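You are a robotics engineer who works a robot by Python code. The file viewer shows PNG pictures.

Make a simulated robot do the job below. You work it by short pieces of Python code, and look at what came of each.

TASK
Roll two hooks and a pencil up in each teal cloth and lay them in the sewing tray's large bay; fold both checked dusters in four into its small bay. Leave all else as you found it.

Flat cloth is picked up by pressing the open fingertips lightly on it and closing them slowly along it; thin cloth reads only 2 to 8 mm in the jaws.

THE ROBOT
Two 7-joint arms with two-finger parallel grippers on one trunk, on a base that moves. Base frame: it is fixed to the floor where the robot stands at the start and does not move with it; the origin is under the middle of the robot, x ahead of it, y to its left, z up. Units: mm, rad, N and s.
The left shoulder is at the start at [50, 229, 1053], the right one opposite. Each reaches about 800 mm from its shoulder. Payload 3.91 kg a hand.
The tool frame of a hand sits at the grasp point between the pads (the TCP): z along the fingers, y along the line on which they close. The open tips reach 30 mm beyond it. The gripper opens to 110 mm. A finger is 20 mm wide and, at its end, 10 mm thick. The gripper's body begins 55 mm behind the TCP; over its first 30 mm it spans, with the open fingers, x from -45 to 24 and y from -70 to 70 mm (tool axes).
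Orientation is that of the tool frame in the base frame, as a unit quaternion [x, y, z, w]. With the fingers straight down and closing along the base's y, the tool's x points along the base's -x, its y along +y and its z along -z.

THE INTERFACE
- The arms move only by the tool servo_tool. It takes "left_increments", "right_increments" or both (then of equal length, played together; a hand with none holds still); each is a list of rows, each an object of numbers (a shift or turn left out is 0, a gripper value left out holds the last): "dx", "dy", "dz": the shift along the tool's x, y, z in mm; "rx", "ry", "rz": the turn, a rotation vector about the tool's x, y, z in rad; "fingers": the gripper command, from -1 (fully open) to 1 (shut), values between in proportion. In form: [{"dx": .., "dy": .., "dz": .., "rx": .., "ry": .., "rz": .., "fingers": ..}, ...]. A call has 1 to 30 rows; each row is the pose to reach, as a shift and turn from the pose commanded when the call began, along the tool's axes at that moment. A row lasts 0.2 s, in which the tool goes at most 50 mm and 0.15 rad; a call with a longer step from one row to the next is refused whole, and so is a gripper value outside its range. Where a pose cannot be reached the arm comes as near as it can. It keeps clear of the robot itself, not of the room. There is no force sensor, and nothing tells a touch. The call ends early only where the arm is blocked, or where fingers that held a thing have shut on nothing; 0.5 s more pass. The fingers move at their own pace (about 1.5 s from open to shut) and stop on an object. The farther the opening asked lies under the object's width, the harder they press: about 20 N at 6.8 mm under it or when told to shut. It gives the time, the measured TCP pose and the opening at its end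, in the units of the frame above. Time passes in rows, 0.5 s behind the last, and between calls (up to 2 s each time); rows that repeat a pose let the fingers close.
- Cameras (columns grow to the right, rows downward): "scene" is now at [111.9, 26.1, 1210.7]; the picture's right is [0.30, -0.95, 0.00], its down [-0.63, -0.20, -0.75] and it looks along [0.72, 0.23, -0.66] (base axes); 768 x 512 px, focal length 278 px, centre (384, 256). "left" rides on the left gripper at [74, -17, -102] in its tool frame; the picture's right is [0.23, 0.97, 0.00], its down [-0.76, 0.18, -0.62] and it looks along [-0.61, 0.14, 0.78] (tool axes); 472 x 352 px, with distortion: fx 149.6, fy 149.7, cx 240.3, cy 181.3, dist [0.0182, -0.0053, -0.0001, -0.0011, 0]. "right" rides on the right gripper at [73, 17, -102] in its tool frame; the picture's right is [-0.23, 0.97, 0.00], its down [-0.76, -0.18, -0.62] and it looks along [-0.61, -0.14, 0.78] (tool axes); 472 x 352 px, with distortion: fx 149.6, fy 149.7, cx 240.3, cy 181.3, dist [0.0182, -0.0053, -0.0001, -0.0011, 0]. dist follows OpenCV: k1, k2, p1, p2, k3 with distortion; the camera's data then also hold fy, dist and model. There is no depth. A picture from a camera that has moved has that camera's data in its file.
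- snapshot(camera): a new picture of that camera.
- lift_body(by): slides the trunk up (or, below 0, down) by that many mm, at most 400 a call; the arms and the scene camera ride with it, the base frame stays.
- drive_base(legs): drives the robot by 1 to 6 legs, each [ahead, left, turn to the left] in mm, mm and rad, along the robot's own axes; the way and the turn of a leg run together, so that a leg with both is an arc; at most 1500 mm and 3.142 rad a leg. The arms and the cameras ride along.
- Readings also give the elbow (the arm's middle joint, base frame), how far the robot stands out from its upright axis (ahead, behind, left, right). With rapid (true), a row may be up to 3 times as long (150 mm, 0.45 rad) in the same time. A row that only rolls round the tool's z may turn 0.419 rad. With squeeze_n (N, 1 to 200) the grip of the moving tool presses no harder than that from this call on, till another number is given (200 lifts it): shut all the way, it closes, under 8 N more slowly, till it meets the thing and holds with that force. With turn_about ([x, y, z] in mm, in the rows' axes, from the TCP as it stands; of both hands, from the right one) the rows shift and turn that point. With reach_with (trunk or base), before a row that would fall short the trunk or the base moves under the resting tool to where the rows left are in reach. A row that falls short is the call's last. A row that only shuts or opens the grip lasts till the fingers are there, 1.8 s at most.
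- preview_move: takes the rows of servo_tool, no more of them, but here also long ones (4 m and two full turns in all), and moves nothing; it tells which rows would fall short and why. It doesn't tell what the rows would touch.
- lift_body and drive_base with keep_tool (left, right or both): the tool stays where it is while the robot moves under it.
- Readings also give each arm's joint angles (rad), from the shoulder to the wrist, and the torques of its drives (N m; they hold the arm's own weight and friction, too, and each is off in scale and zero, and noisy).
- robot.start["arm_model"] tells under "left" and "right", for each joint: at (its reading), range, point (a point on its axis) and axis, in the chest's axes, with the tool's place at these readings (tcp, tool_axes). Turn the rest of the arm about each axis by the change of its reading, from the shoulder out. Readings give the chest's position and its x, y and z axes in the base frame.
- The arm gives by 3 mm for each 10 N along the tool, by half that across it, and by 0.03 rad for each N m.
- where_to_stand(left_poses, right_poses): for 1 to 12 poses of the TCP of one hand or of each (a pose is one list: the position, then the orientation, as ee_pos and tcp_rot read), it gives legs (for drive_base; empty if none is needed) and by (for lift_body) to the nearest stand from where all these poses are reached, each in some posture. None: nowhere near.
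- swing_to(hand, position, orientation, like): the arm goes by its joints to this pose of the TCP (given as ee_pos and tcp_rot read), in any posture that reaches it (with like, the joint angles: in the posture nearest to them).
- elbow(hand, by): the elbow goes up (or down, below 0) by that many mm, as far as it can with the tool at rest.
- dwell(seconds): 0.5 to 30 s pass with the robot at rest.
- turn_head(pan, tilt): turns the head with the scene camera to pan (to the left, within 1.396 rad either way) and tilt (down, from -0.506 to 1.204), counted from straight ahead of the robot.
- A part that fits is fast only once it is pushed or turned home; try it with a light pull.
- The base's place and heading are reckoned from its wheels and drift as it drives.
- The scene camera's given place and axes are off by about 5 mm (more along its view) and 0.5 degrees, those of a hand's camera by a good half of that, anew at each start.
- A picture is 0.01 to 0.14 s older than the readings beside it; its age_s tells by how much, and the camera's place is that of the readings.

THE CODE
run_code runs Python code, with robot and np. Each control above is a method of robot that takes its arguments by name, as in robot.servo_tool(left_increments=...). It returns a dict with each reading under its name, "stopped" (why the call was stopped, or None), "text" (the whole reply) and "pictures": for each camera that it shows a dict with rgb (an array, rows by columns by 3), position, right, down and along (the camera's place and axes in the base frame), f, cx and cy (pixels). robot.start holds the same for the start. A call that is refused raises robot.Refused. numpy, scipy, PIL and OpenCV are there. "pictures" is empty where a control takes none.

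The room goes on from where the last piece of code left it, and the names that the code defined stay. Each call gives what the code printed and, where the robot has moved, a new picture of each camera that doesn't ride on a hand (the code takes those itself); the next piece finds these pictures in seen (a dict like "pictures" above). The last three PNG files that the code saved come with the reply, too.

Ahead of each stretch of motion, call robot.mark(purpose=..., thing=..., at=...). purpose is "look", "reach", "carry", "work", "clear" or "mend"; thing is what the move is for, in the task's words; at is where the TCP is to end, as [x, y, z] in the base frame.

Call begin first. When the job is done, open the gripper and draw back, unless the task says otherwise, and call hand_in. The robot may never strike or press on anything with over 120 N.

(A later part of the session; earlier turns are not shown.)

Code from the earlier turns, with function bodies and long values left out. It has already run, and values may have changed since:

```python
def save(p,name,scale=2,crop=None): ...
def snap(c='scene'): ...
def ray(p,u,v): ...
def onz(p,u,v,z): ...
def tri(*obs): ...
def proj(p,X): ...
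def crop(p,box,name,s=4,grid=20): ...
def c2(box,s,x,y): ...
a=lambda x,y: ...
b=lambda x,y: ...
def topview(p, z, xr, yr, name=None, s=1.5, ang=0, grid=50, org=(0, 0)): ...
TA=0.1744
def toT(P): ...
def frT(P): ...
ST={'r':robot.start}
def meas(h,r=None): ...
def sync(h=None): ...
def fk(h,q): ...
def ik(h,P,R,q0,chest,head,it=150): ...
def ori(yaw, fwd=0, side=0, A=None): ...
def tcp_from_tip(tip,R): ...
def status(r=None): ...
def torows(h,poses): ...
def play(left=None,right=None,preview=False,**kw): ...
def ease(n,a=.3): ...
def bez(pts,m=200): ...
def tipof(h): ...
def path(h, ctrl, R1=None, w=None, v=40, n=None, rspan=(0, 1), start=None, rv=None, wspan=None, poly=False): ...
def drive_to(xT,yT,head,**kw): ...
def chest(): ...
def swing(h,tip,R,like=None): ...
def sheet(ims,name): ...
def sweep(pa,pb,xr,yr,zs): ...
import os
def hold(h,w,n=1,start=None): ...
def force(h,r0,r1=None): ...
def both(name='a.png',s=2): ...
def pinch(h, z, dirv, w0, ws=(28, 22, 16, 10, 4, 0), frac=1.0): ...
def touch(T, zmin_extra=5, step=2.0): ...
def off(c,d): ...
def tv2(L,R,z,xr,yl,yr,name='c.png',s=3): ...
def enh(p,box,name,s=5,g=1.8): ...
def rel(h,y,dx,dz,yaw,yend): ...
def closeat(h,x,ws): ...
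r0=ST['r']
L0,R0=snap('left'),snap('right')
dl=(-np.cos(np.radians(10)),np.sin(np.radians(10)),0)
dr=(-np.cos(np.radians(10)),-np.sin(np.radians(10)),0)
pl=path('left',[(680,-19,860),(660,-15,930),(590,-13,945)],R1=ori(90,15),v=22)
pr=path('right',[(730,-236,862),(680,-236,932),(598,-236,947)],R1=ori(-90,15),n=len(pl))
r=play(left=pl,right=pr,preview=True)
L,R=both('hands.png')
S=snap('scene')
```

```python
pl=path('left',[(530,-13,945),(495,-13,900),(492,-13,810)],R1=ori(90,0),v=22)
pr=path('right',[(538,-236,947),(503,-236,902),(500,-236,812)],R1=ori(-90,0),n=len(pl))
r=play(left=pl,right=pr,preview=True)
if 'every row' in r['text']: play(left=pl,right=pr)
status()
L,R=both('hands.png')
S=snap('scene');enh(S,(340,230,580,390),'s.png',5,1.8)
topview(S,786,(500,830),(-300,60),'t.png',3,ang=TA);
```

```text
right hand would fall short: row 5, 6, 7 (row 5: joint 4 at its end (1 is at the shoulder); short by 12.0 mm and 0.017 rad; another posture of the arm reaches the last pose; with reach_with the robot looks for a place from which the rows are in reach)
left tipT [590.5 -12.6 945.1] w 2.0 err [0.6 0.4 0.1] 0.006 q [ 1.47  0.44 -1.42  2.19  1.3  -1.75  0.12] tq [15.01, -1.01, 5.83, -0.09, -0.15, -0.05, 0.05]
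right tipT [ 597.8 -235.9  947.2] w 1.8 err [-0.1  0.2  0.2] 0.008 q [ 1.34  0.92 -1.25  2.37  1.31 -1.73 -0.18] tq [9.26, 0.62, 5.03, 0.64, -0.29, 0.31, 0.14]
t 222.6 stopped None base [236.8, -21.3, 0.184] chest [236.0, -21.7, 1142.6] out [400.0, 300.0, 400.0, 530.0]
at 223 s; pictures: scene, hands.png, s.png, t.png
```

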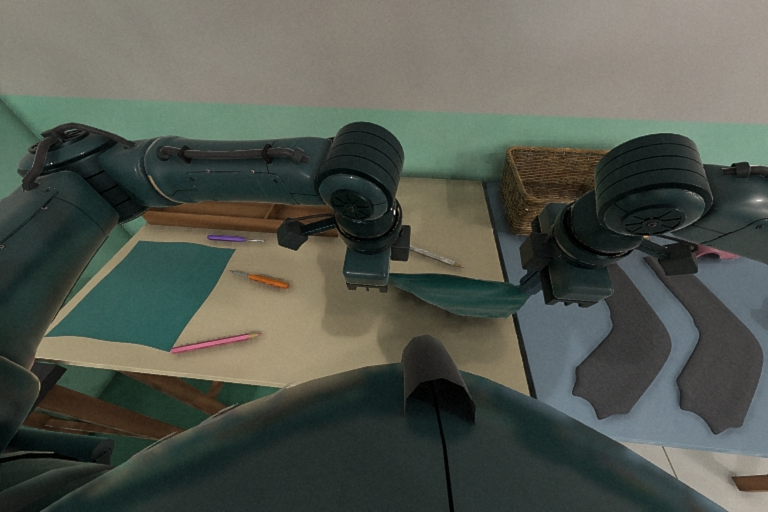

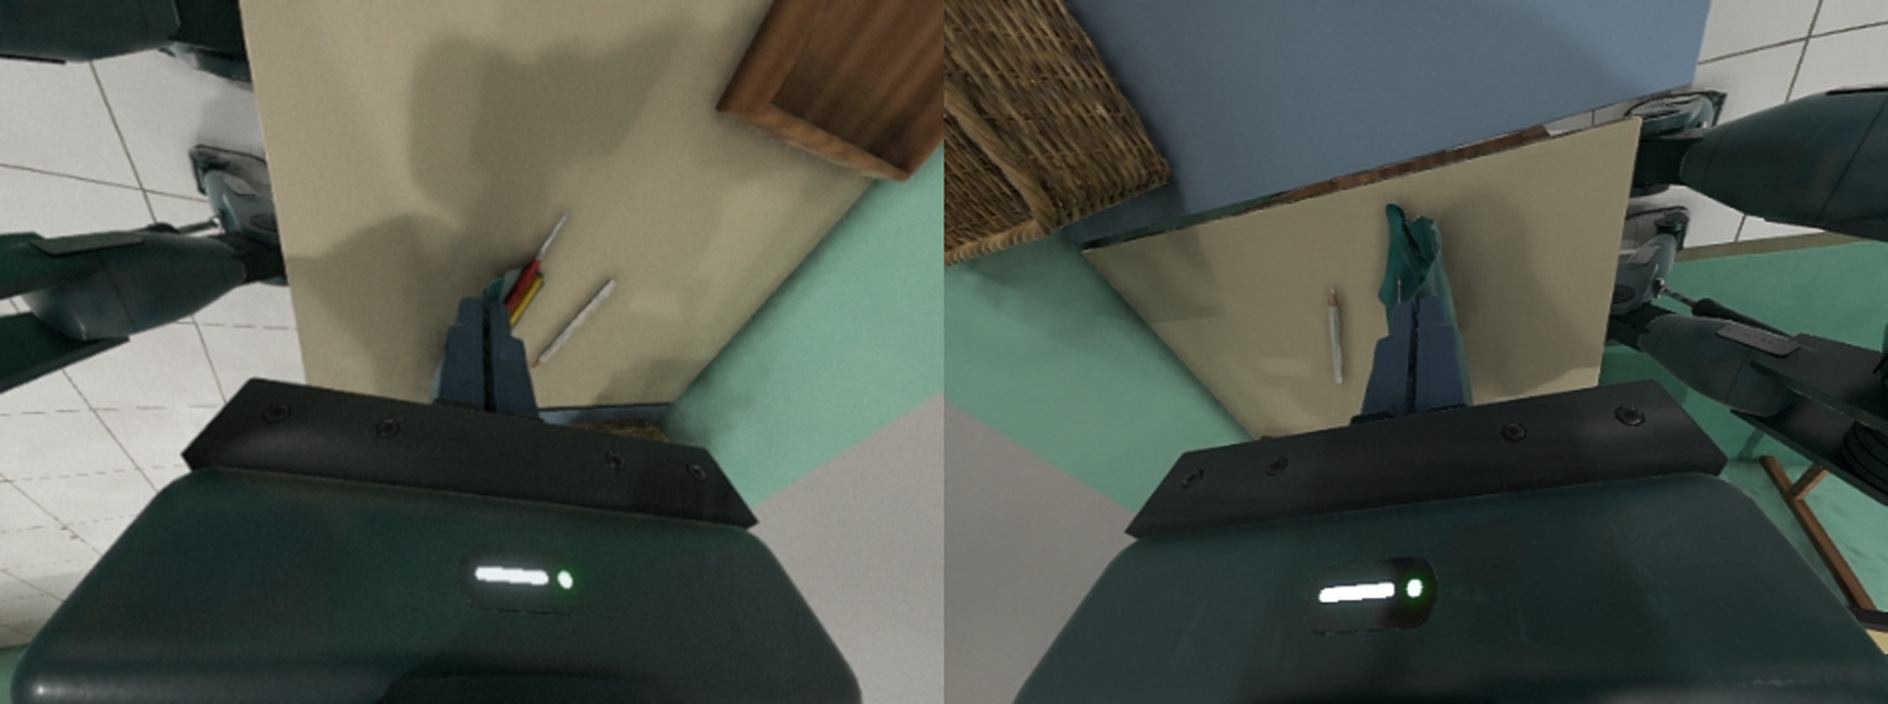

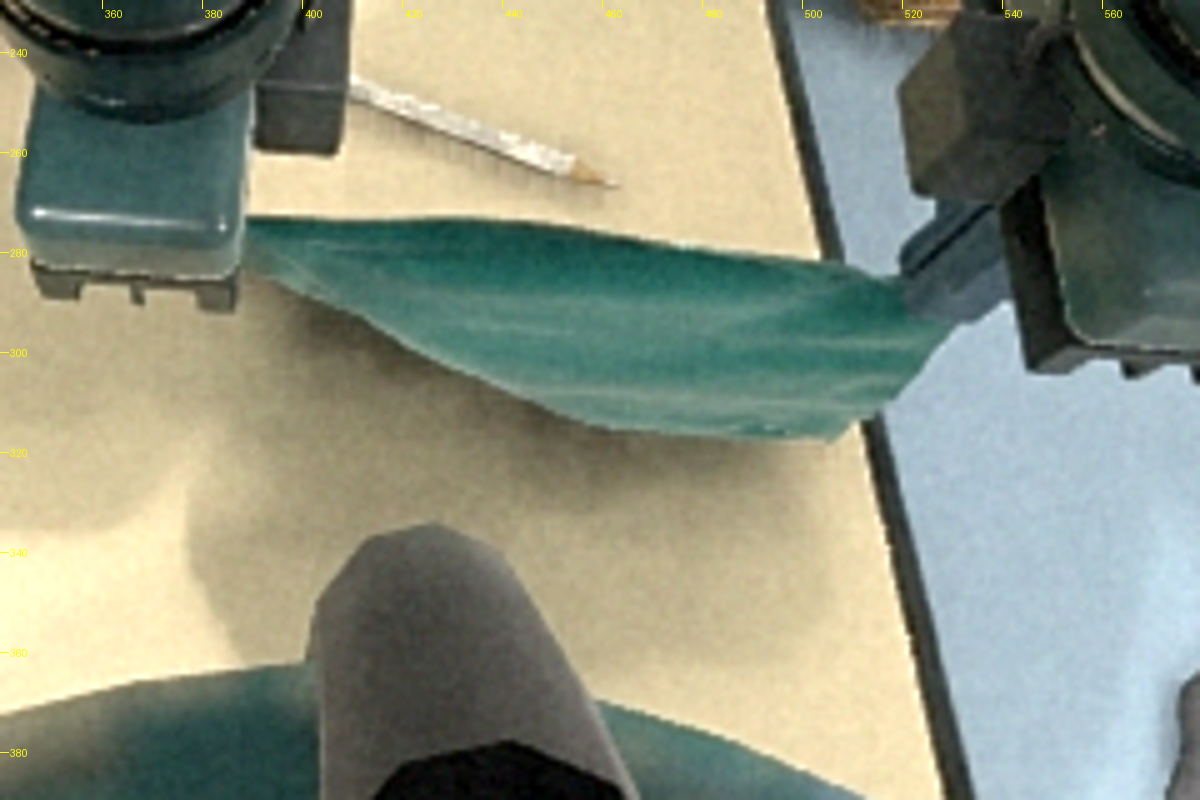

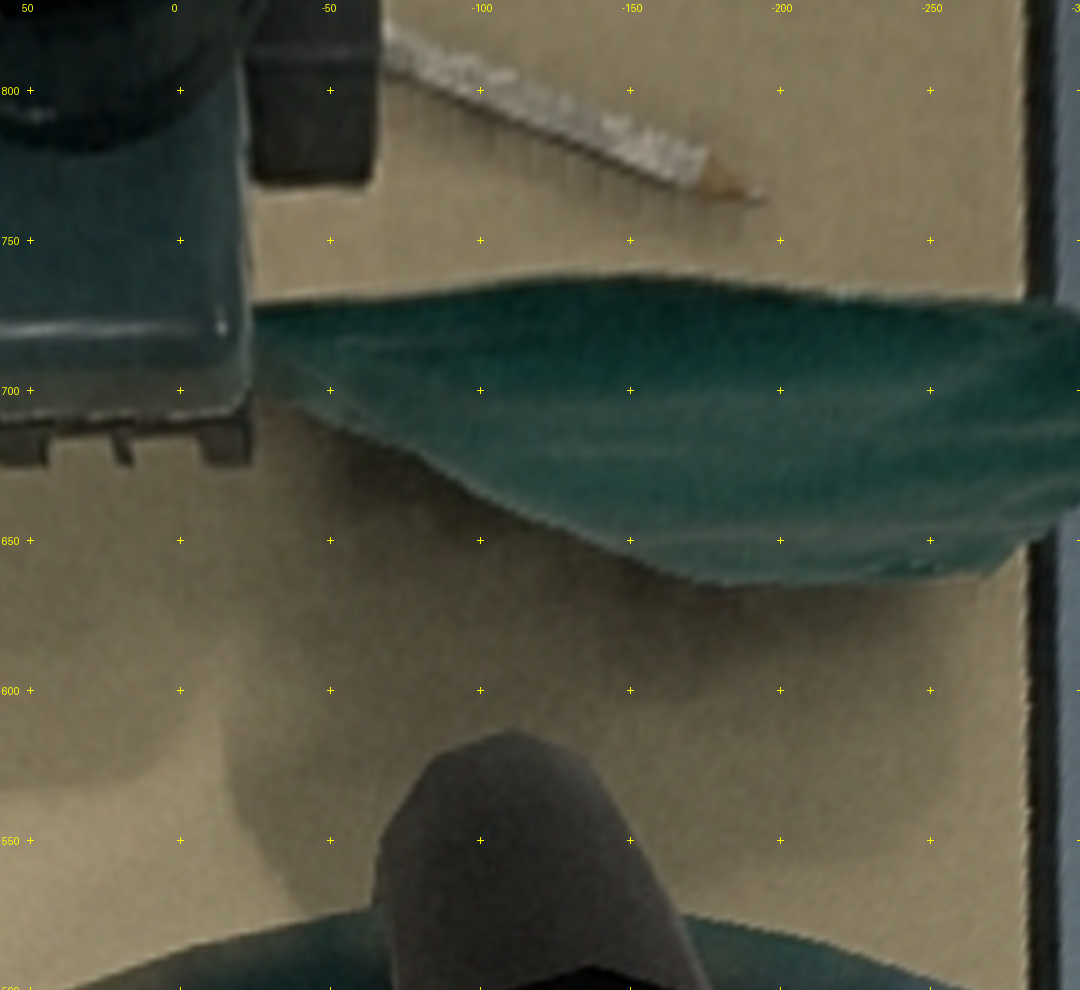

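```python
pl=path('left',[(545,-13,940),(505,-13,890),(495,-13,812)],R1=ori(90,-12),v=22,rspan=(0,.6))
pr=path('right',[(553,-236,942),(513,-236,892),(503,-236,814)],R1=ori(-90,-12),n=len(pl),rspan=(0,.6))
r=play(left=pl,right=pr,preview=True)
if 'every row' in r['text']: play(left=pl,right=pr)
status()
L,R=both('hands.png')
S=snap('scene');enh(S,(340,230,580,390),'s.png',5,1.8)
tv2(L,R,787,(480,790),(-130,40),(-290,-120),'c.png',3)
```

```text
every row is in reach
left tipT [494.9 -13.5 811.7] w 2.0 err [-0.3 -0.4 -0.2] 0.006 q [ 1.15  0.46 -1.57  2.1   1.36 -1.59  0.06] tq [14.42, -0.87, 5.22, 2.74, 0.09, 0.12, 0.03]
right tipT [ 502.6 -236.7  813.6] w 1.8 err [-0.4 -0.5 -0.4] 0.006 q [ 1.06  0.91 -1.44  2.26  1.35 -1.6  -0.23] tq [8.93, 1.67, 4.84, 2.33, 0.15, 0.29, 0.04]
t 225.4 stopped None base [236.8, -21.3, 0.184] chest [235.9, -21.6, 1142.4] out [380.0, 300.0, 400.0, 520.0]
at 226 s; pictures: scene, hands.png, s.png, c.png
```

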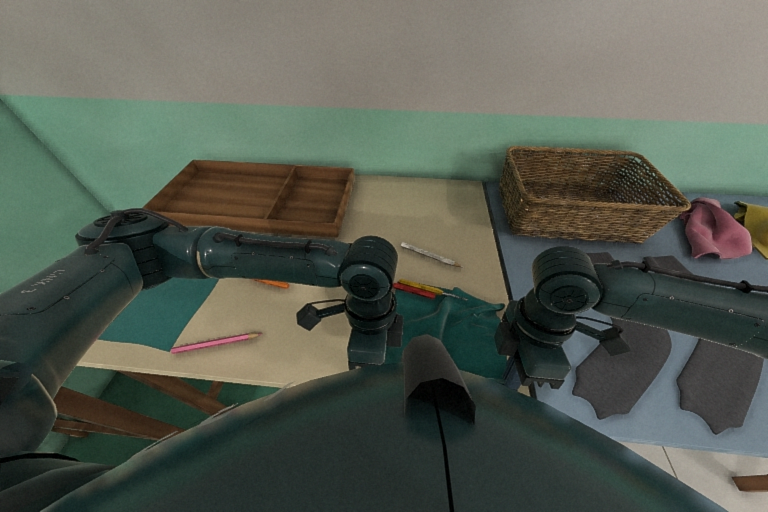

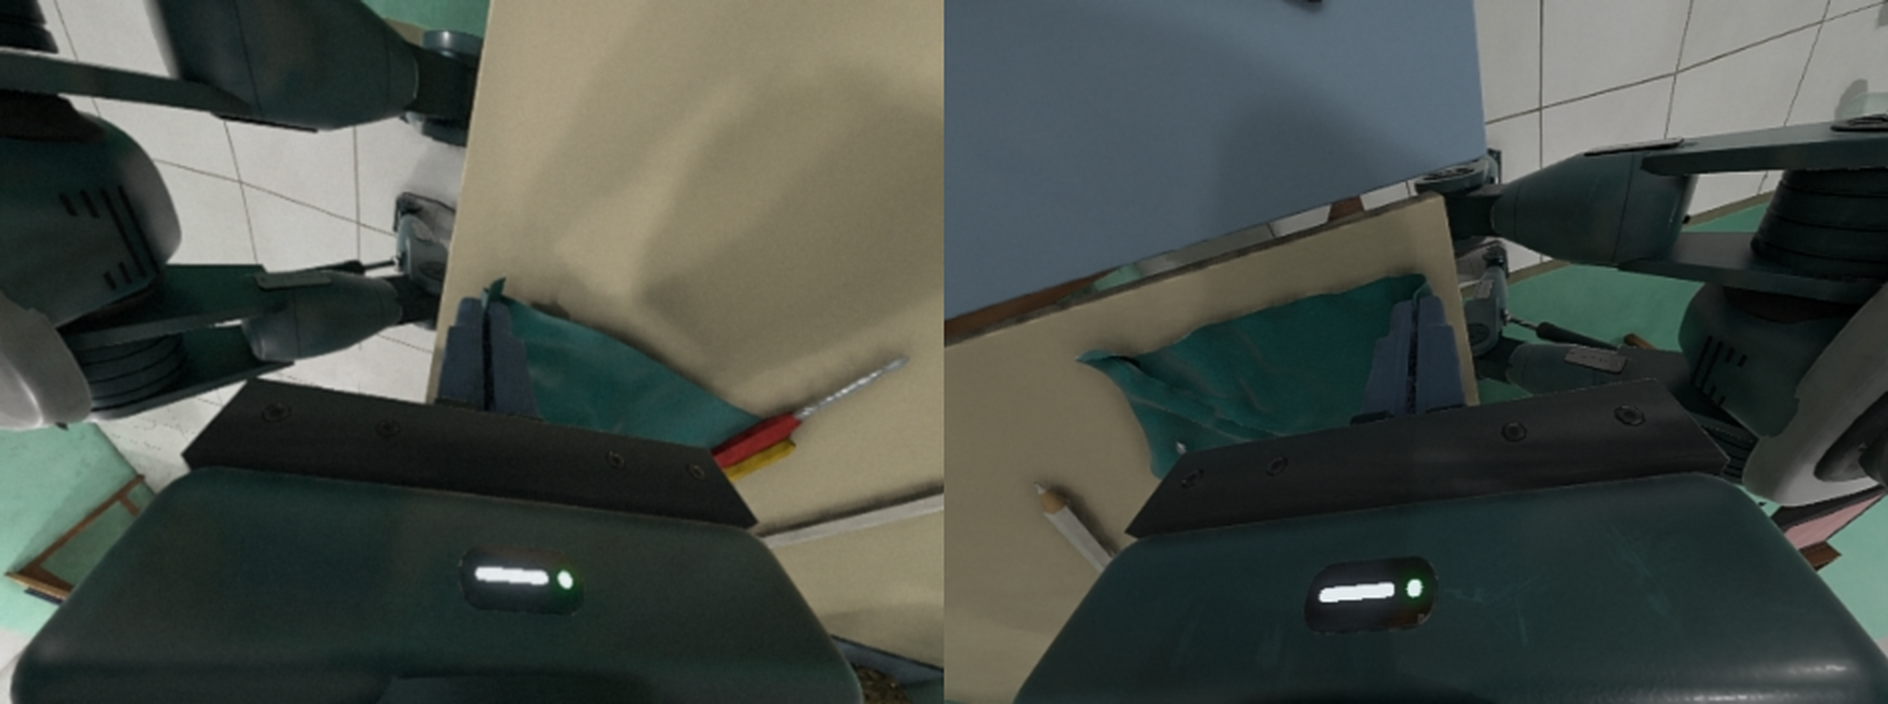

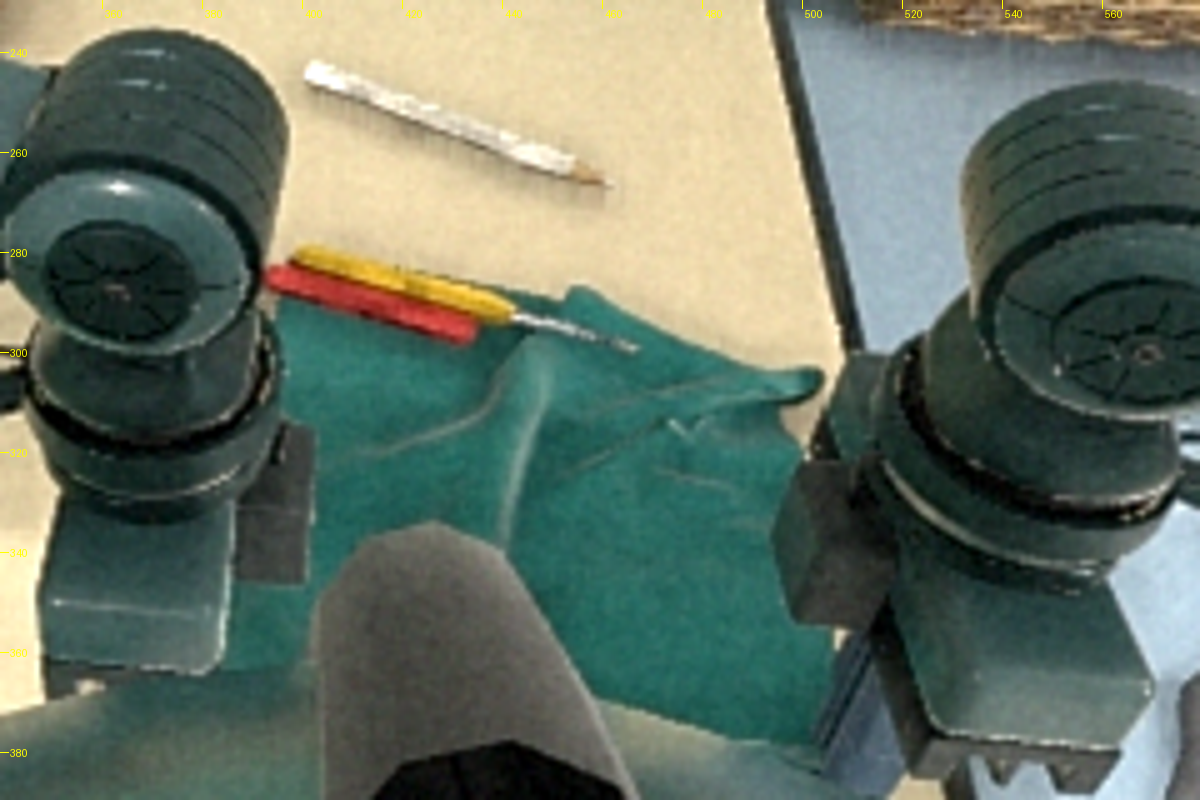

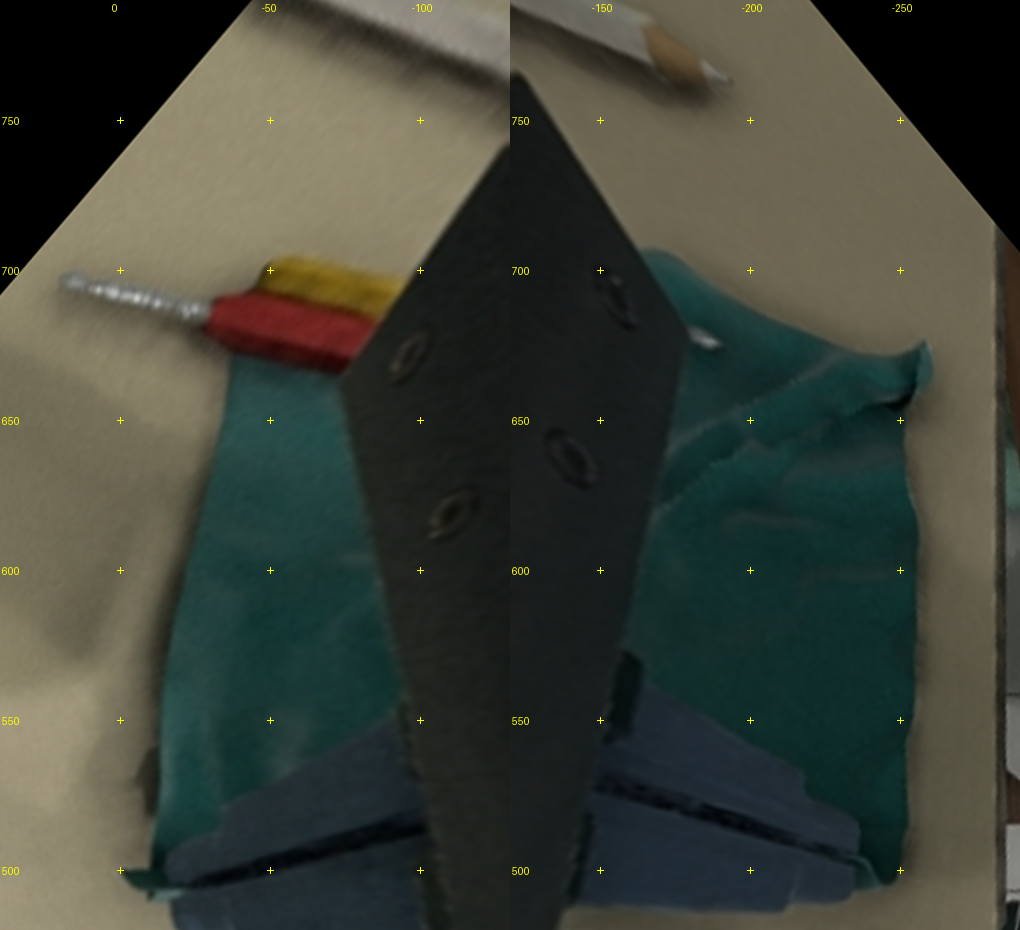

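```python
robot.mark(purpose='mend',thing='teal cloth (far corners)',at=frT([640,10,900]).round().tolist())
def rel2(h,y,dx,dz,yaw,end):
    a=path(h,[(488+dx,y,788+dz)],R1=ori(yaw,-5),n=3)
    b=path(h,[(482+dx,y,787+dz)],w=16,wspan=(0,1),n=2,start=a[-1])
    d=path(h,[(480+dx,y,850+dz),(540+dx,(y+end[1])/2,875+dz),end],R1=ori(yaw,0),w=30,wspan=(.2,.9),n=9,start=b[-1])
    return a+b+d
pl=rel2('left',-12,0,0,90,(625,-55,865));pr=rel2('right',-237,8,2,-90,(625,-205,867))
r=play(left=pl,right=pr,preview=True)
if 'every row' in r['text']: play(left=pl,right=pr)
status()
L,R=both('hands.png')
enh(R,(130,60,330,220),'r.png',7,2.2)
tv2(L,R,787,(470,760),(-150,40),(-290,-110),'c.png',4)
```

```text
every row is in reach
left tipT [625.2 -54.8 864.5] w 29.5 err [ 0.2  0.2 -0.5] 0.002 q [ 1.31  0.3  -1.47  1.77  1.33 -1.65 -0.12] tq [18.44, -1.04, 6.01, 2.51, -0.08, 0.08, 0.2]
right tipT [ 625.7 -204.8  867. ] w 30.5 err [0.9 0.2 0. ] 0.005 q [ 1.23  0.73 -1.36  2.01  1.34 -1.66 -0.32] tq [11.7, 0.39, 5.89, 1.31, -0.12, 0.35, 0.06]
t 228.7 stopped None base [236.8, -21.3, 0.184] chest [236.1, -21.8, 1142.2] out [450.0, 300.0, 350.0, 490.0]
at 229 s; pictures: scene, hands.png, r.png, c.png
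```

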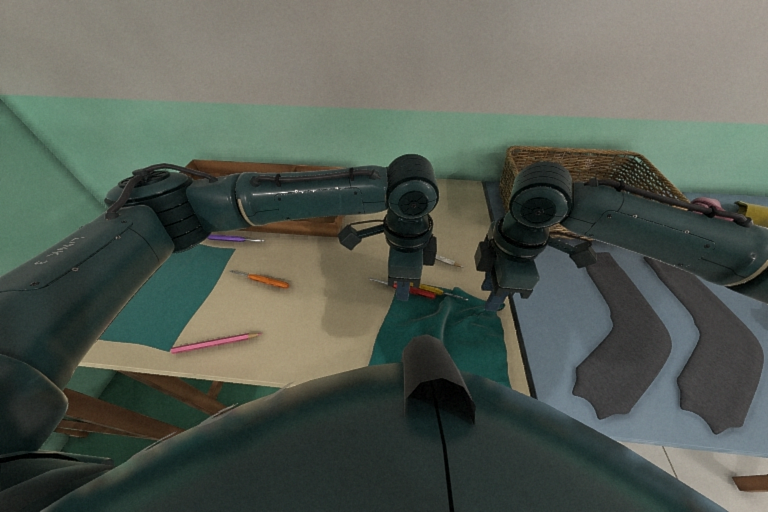

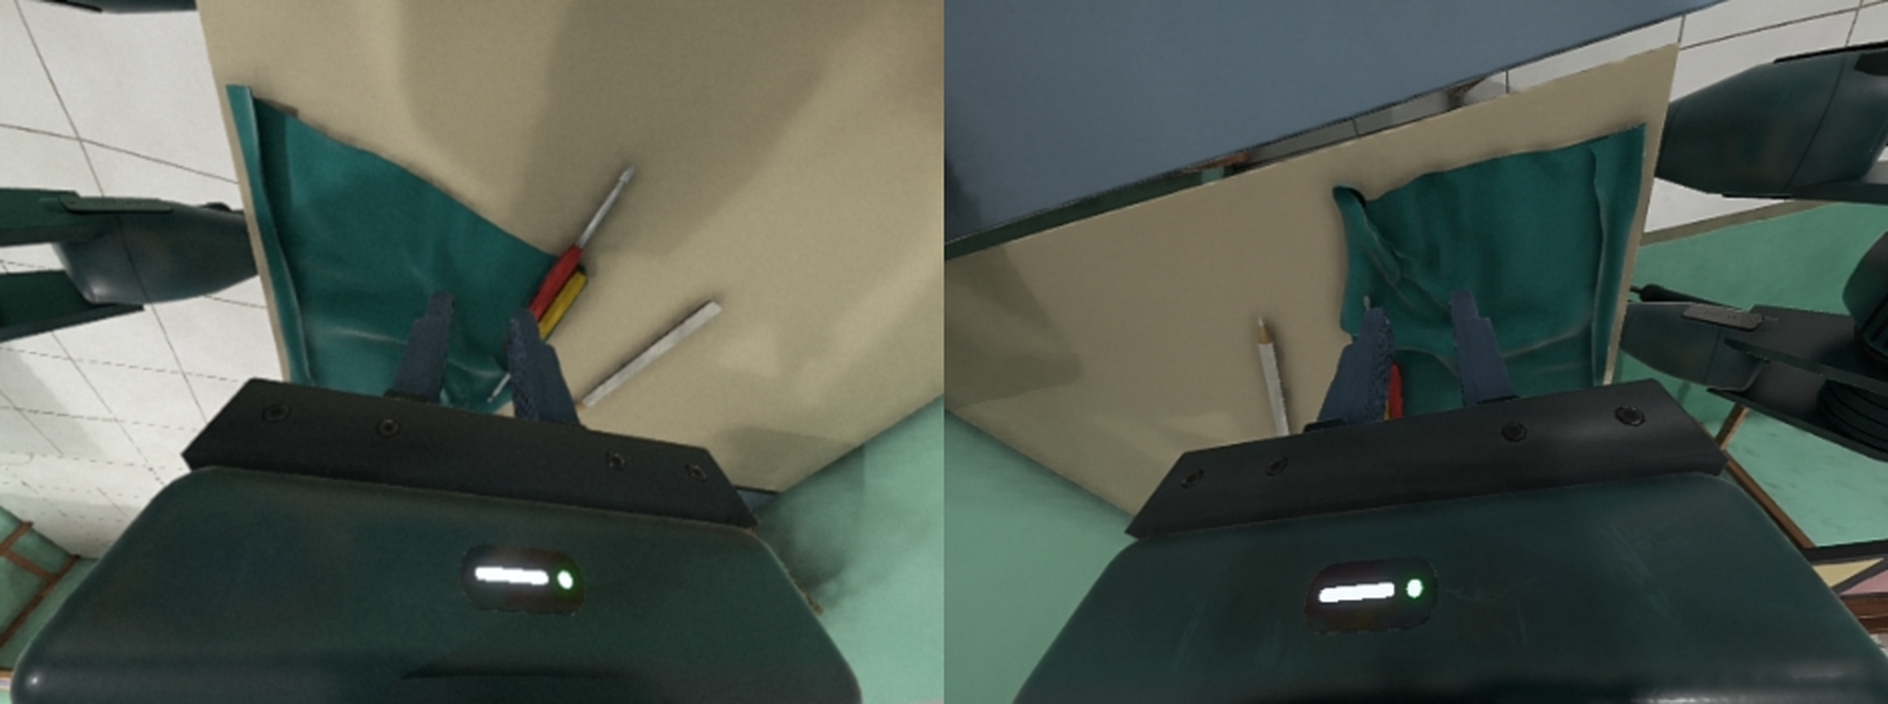

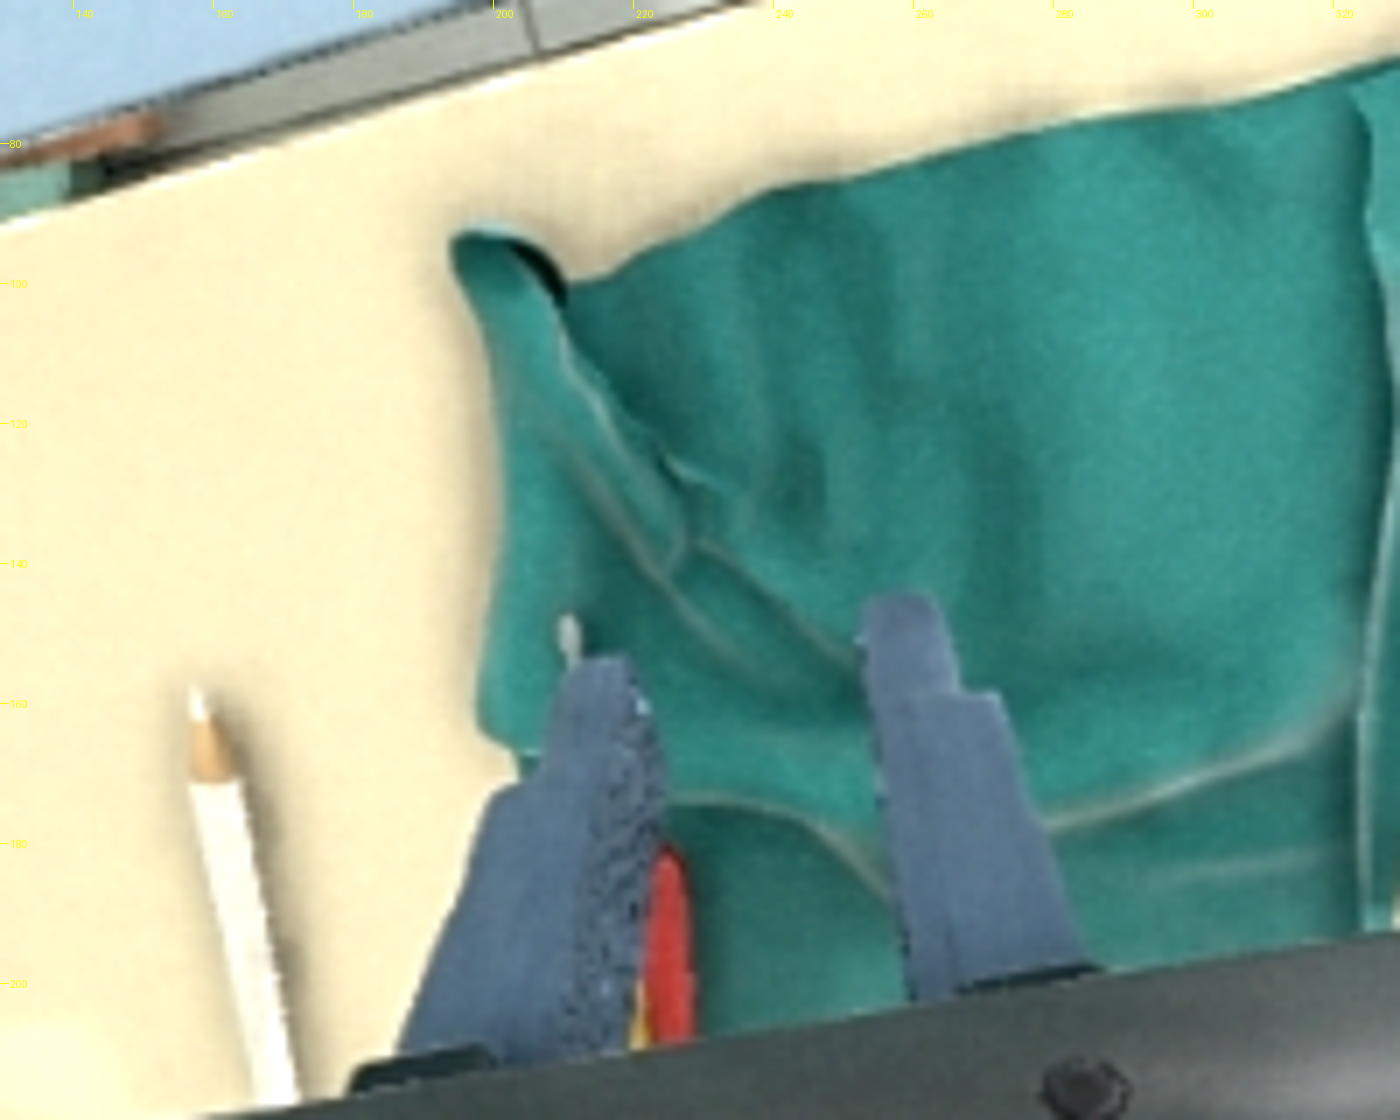

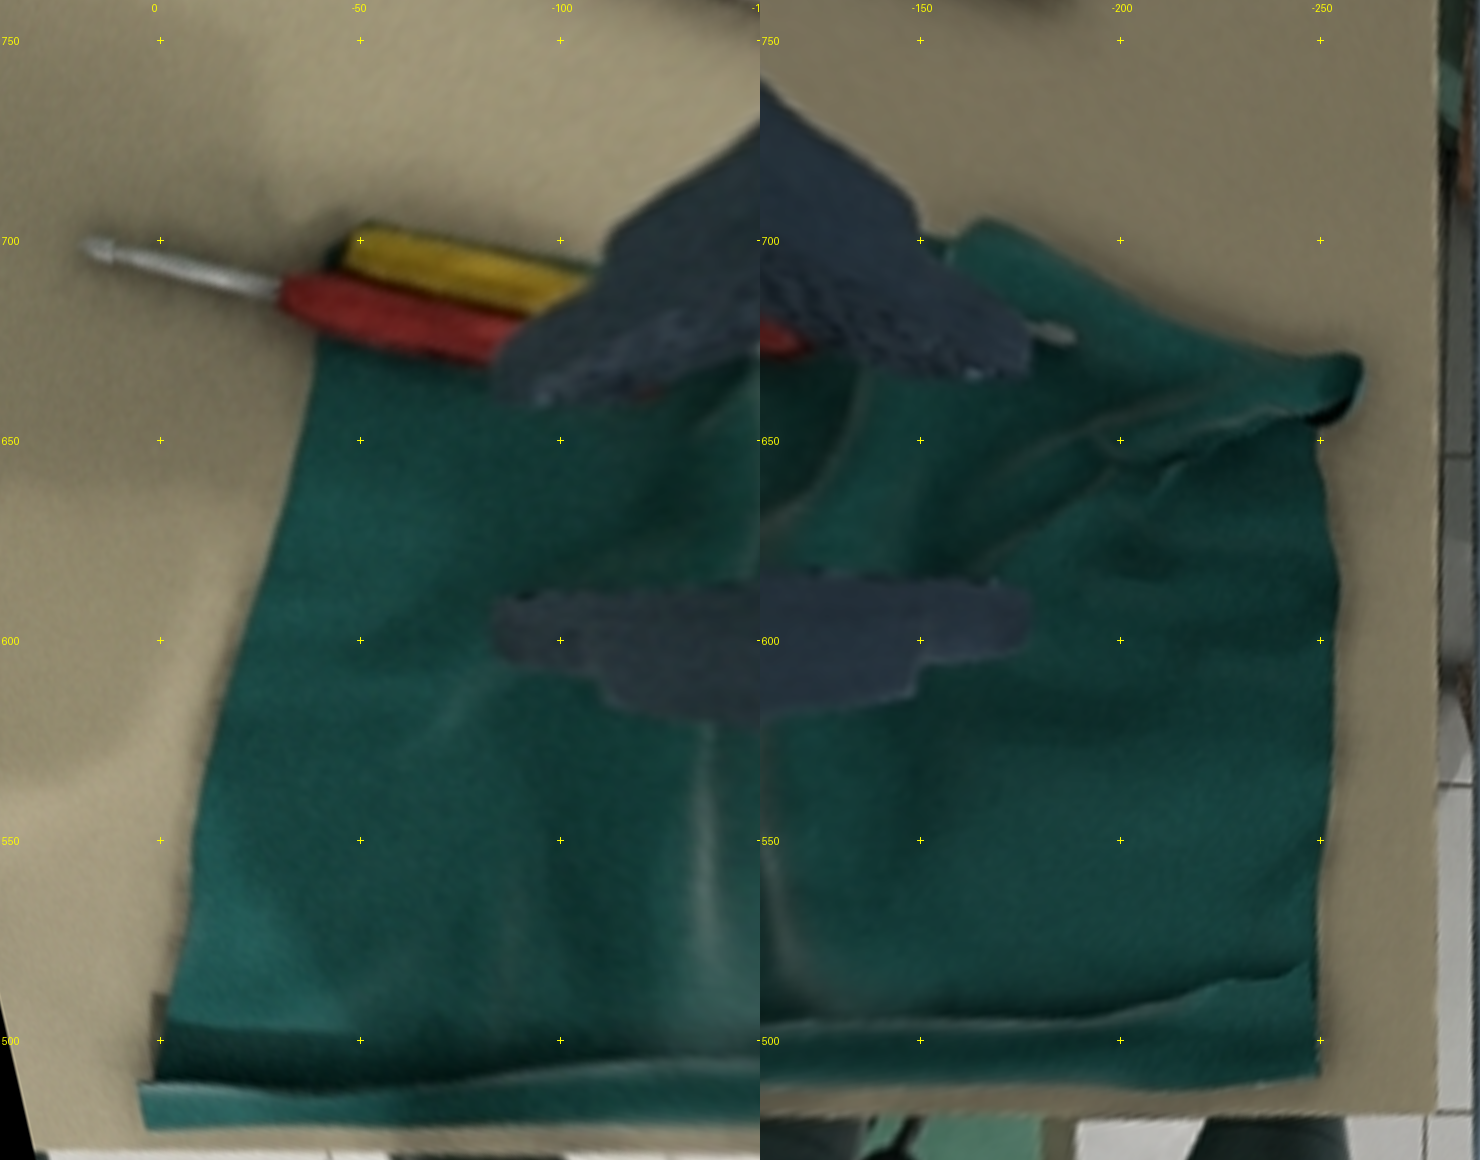

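```python
Rprev=R;Lprev=L
pl=path('left',[(670,-40,860),(682,-34,825)],R1=ori(80),w=30,n=5)
pr=path('right',[(690,-205,860),(700,-205,818)],w=30,n=5)
play(left=pl,right=pr)
status()
L,R=both('hands.png')
enh(R,(200,60,380,220),'r.png',7,2.2)
enh(L,(160,60,340,220),'l.png',5,2.2)
```

```text
left tipT [682.4 -33.6 824.7] w 29.5 err [ 0.6  0.2 -0.3] 0.006 q [ 1.3   0.3  -1.52  1.55  1.31 -1.54 -0.51] tq [18.81, -0.65, 6.23, 2.34, -0.06, 0.07, 0.18]
right tipT [ 699.9 -205.2  817.4] w 30.5 err [ 0.1 -0.2 -0.6] 0.006 q [ 1.2   0.61 -1.39  1.66  1.27 -1.56 -0.55] tq [13.87, 0.3, 6.6, 1.92, -0.08, 0.36, 0.07]
t 230.1 stopped None base [236.8, -21.3, 0.184] chest [236.2, -21.8, 1141.8] out [520.0, 300.0, 360.0, 460.0]
at 230 s; pictures: scene, hands.png, r.png, l.png
```

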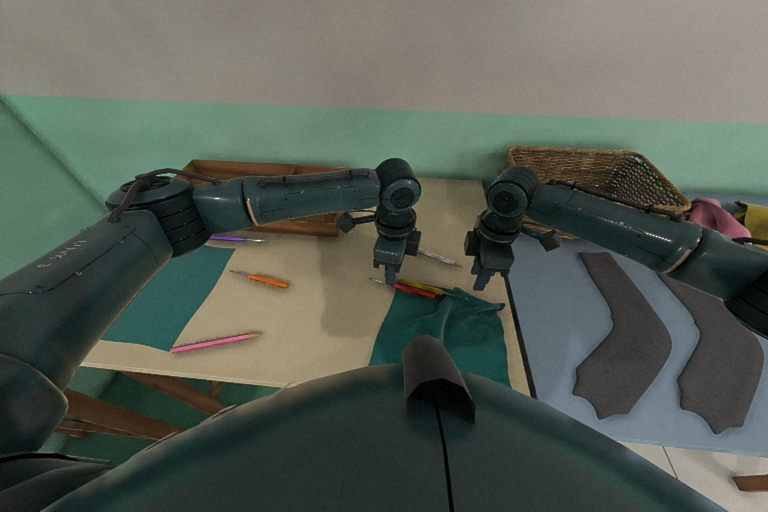

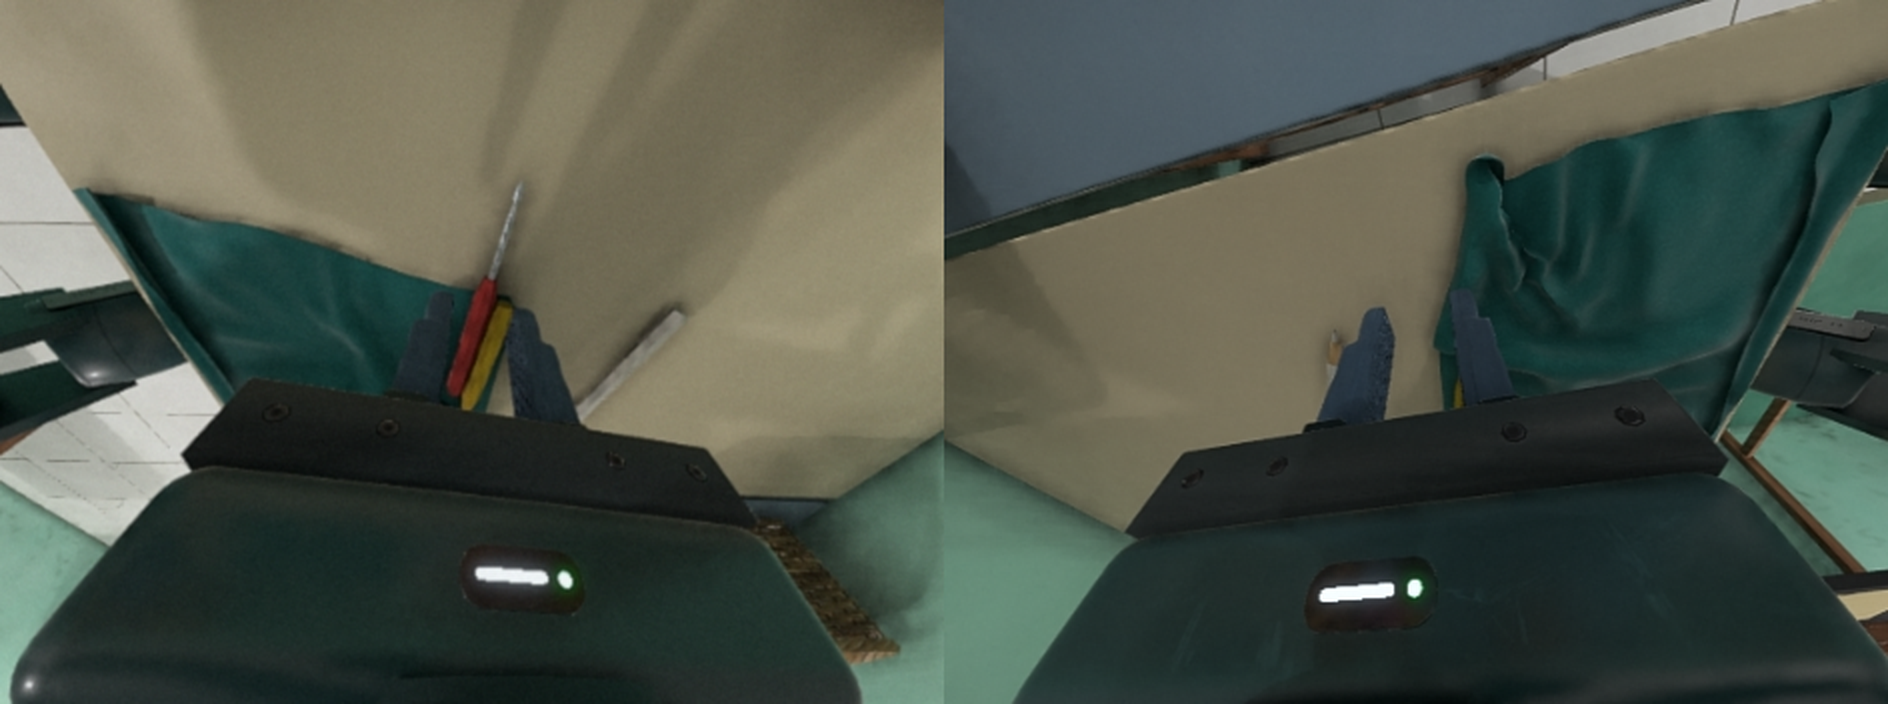

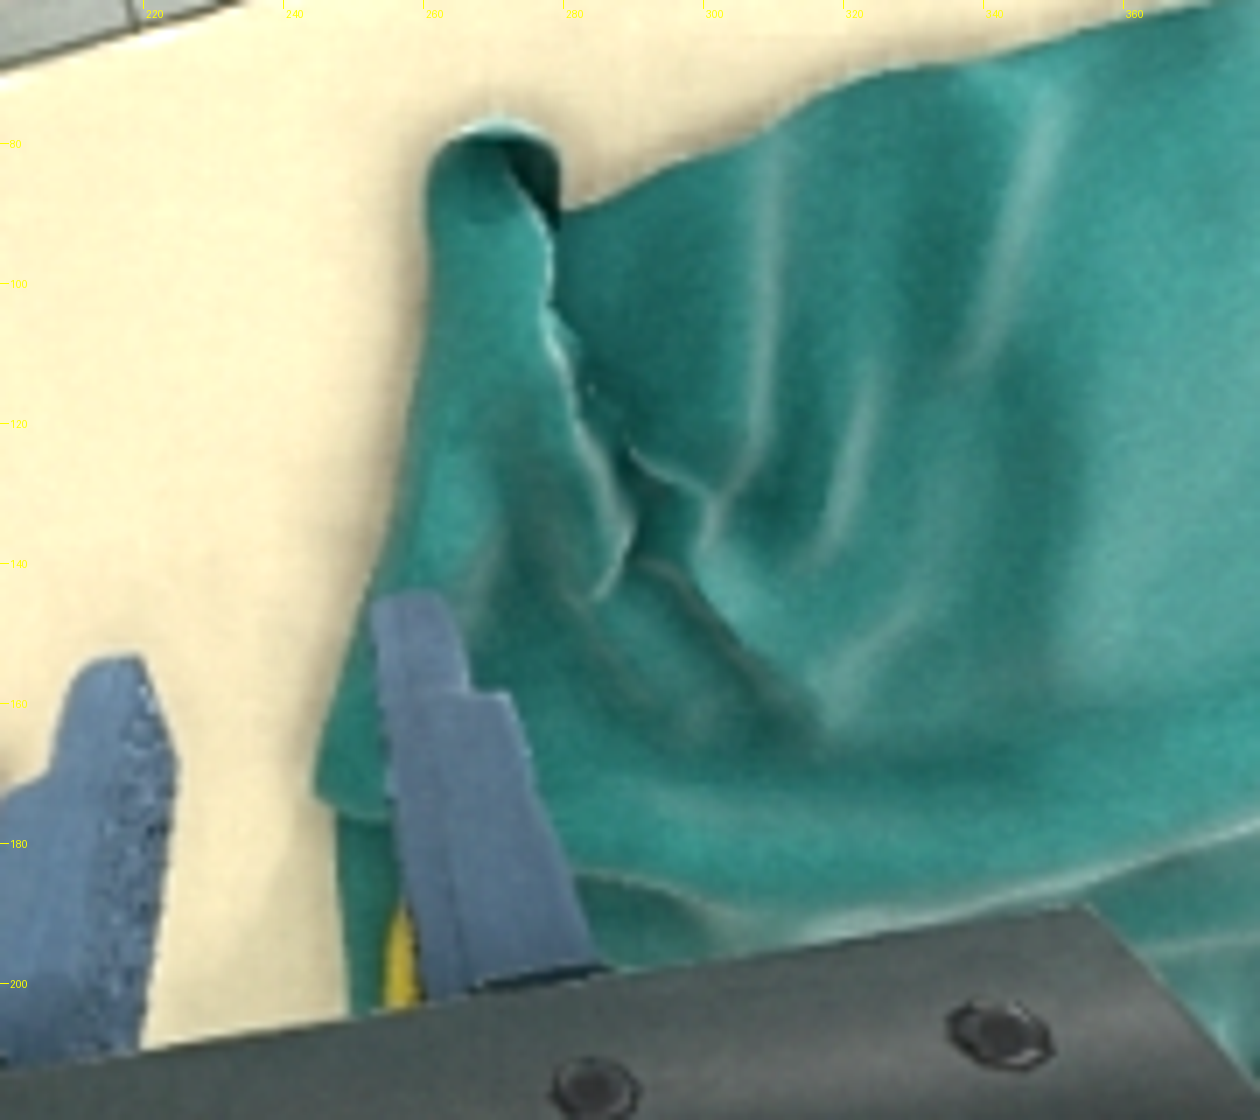

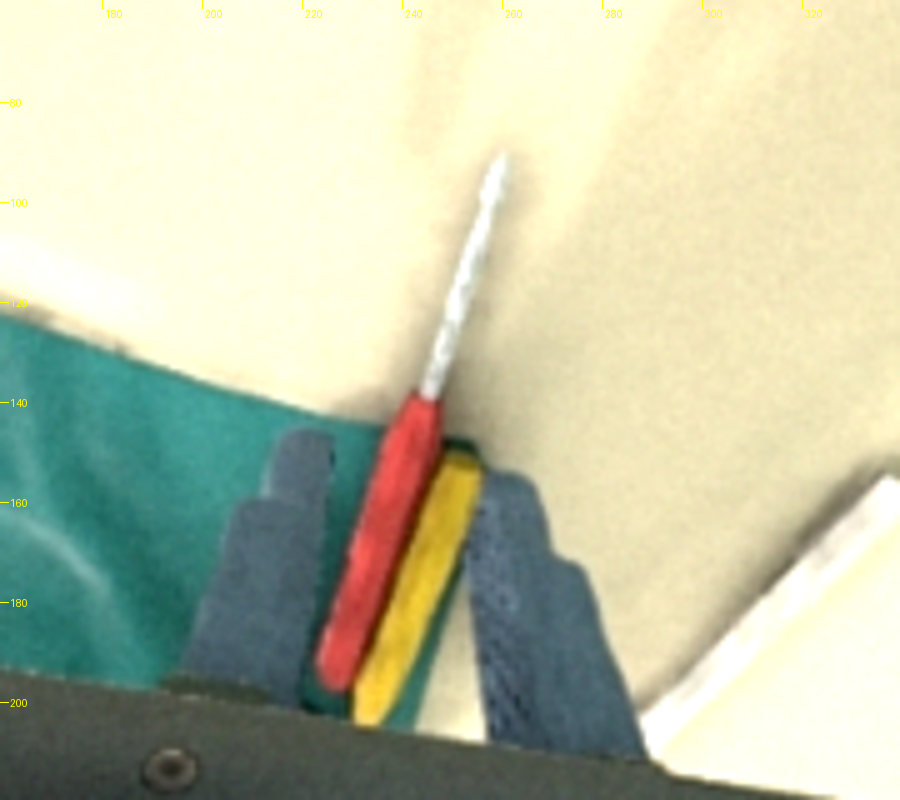

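```python
for n,a,b in [('tongue',(200,91.5),(271,76.5)),('step',(198,163),(245,172)),('zig',(228,136),(290,136)),('zig2',(225,141),(285,145)),('sideedge join',(211,100),(280,90)),('white',(224,125),(289,124))]:
    x,e=tri((Rprev,*a),(R,*b));print(n,toT(x).round(1),e)
topview(R,789,(590,730),(-280,-140),'t.png',7,ang=TA,grid=20);
S=snap('scene');enh(S,(430,275,520,335),'s.png',12,2.2)
```

```text
tongue [ 659.9 -262.2  797.5] [0.6, 0.6]
step [ 701.5 -171.5  795.9] [0.4, 0.4]
zig [ 643.9 -202.1  790.1] [1.5, 1.5]
zig2 [ 650.1 -195.5  792.8] [0.2, 0.2]
sideedge join [ 651.9 -249.9  790.9] [0.3, 0.3]
white [ 644.9 -217.5  792. ] [0.3, 0.3]
at 230 s; pictures: t.png, s.png
```

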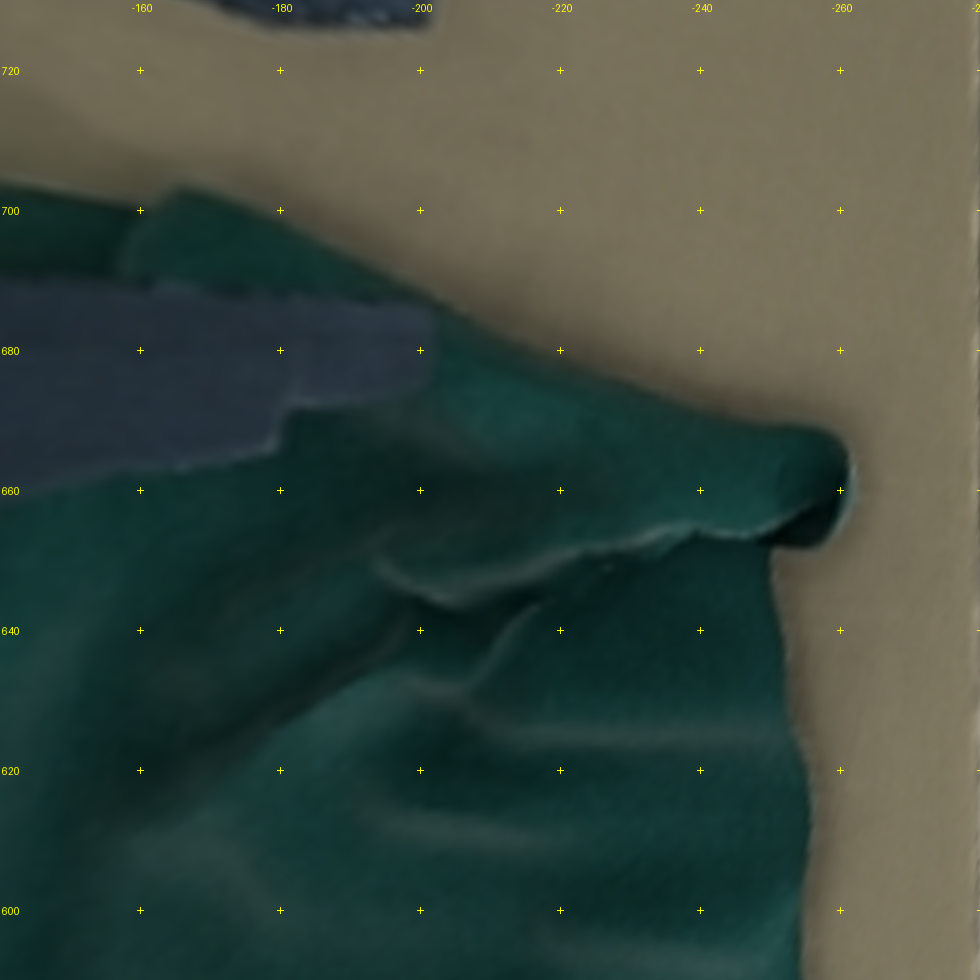

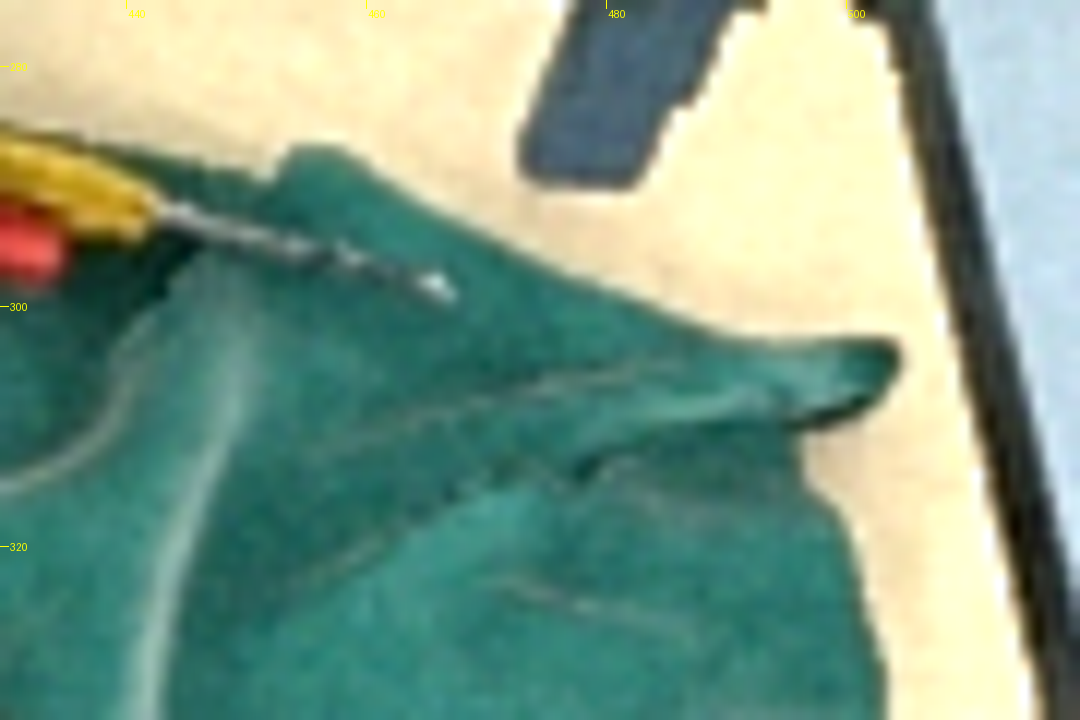

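```python
robot.mark(purpose='mend',thing='teal cloth (pleated corner)',at=frT([680,-212,811]).round().tolist())
r0=ST['r']
pr=path('right',[(680,-212,815),(680,-212,800),(680,-212,781)],R1=ori(-112),w=26,n=5,rspan=(0,.6))
play(right=pr)
print(force('right',r0))
n=np.array([np.cos(np.radians(22)),-np.sin(np.radians(22)),0])
pr=pinch('right',781,-n,26,ws=(20,14,8,3,0))
play(right=pr)
status()
pr=path('right',[(672,-208,820),(700,-212,850),(725,-218,855)],R1=ori(-95),v=18)
play(right=pr)
status()
L,R=both('hands.png')
enh(R,(170,60,380,220),'r.png',6,2.2)
S=snap('scene');enh(S,(380,235,540,375),'s.png',7,2.0)
```

```text
Traceback (most recent call last):
  File "code90", line 4, in <module>
    play(right=pr)
    ~~~~^^^^^^^^^^
  File "code9", line 56, in play
    r=robot.servo_tool(**{h+'_increments':torows(h,v[i:i+30]) for h,v in P.items()},**kw);ST['r']=r
Refused: row 2 steps farther than a row can; nothing moved
at 230 s; pictures: scene
```

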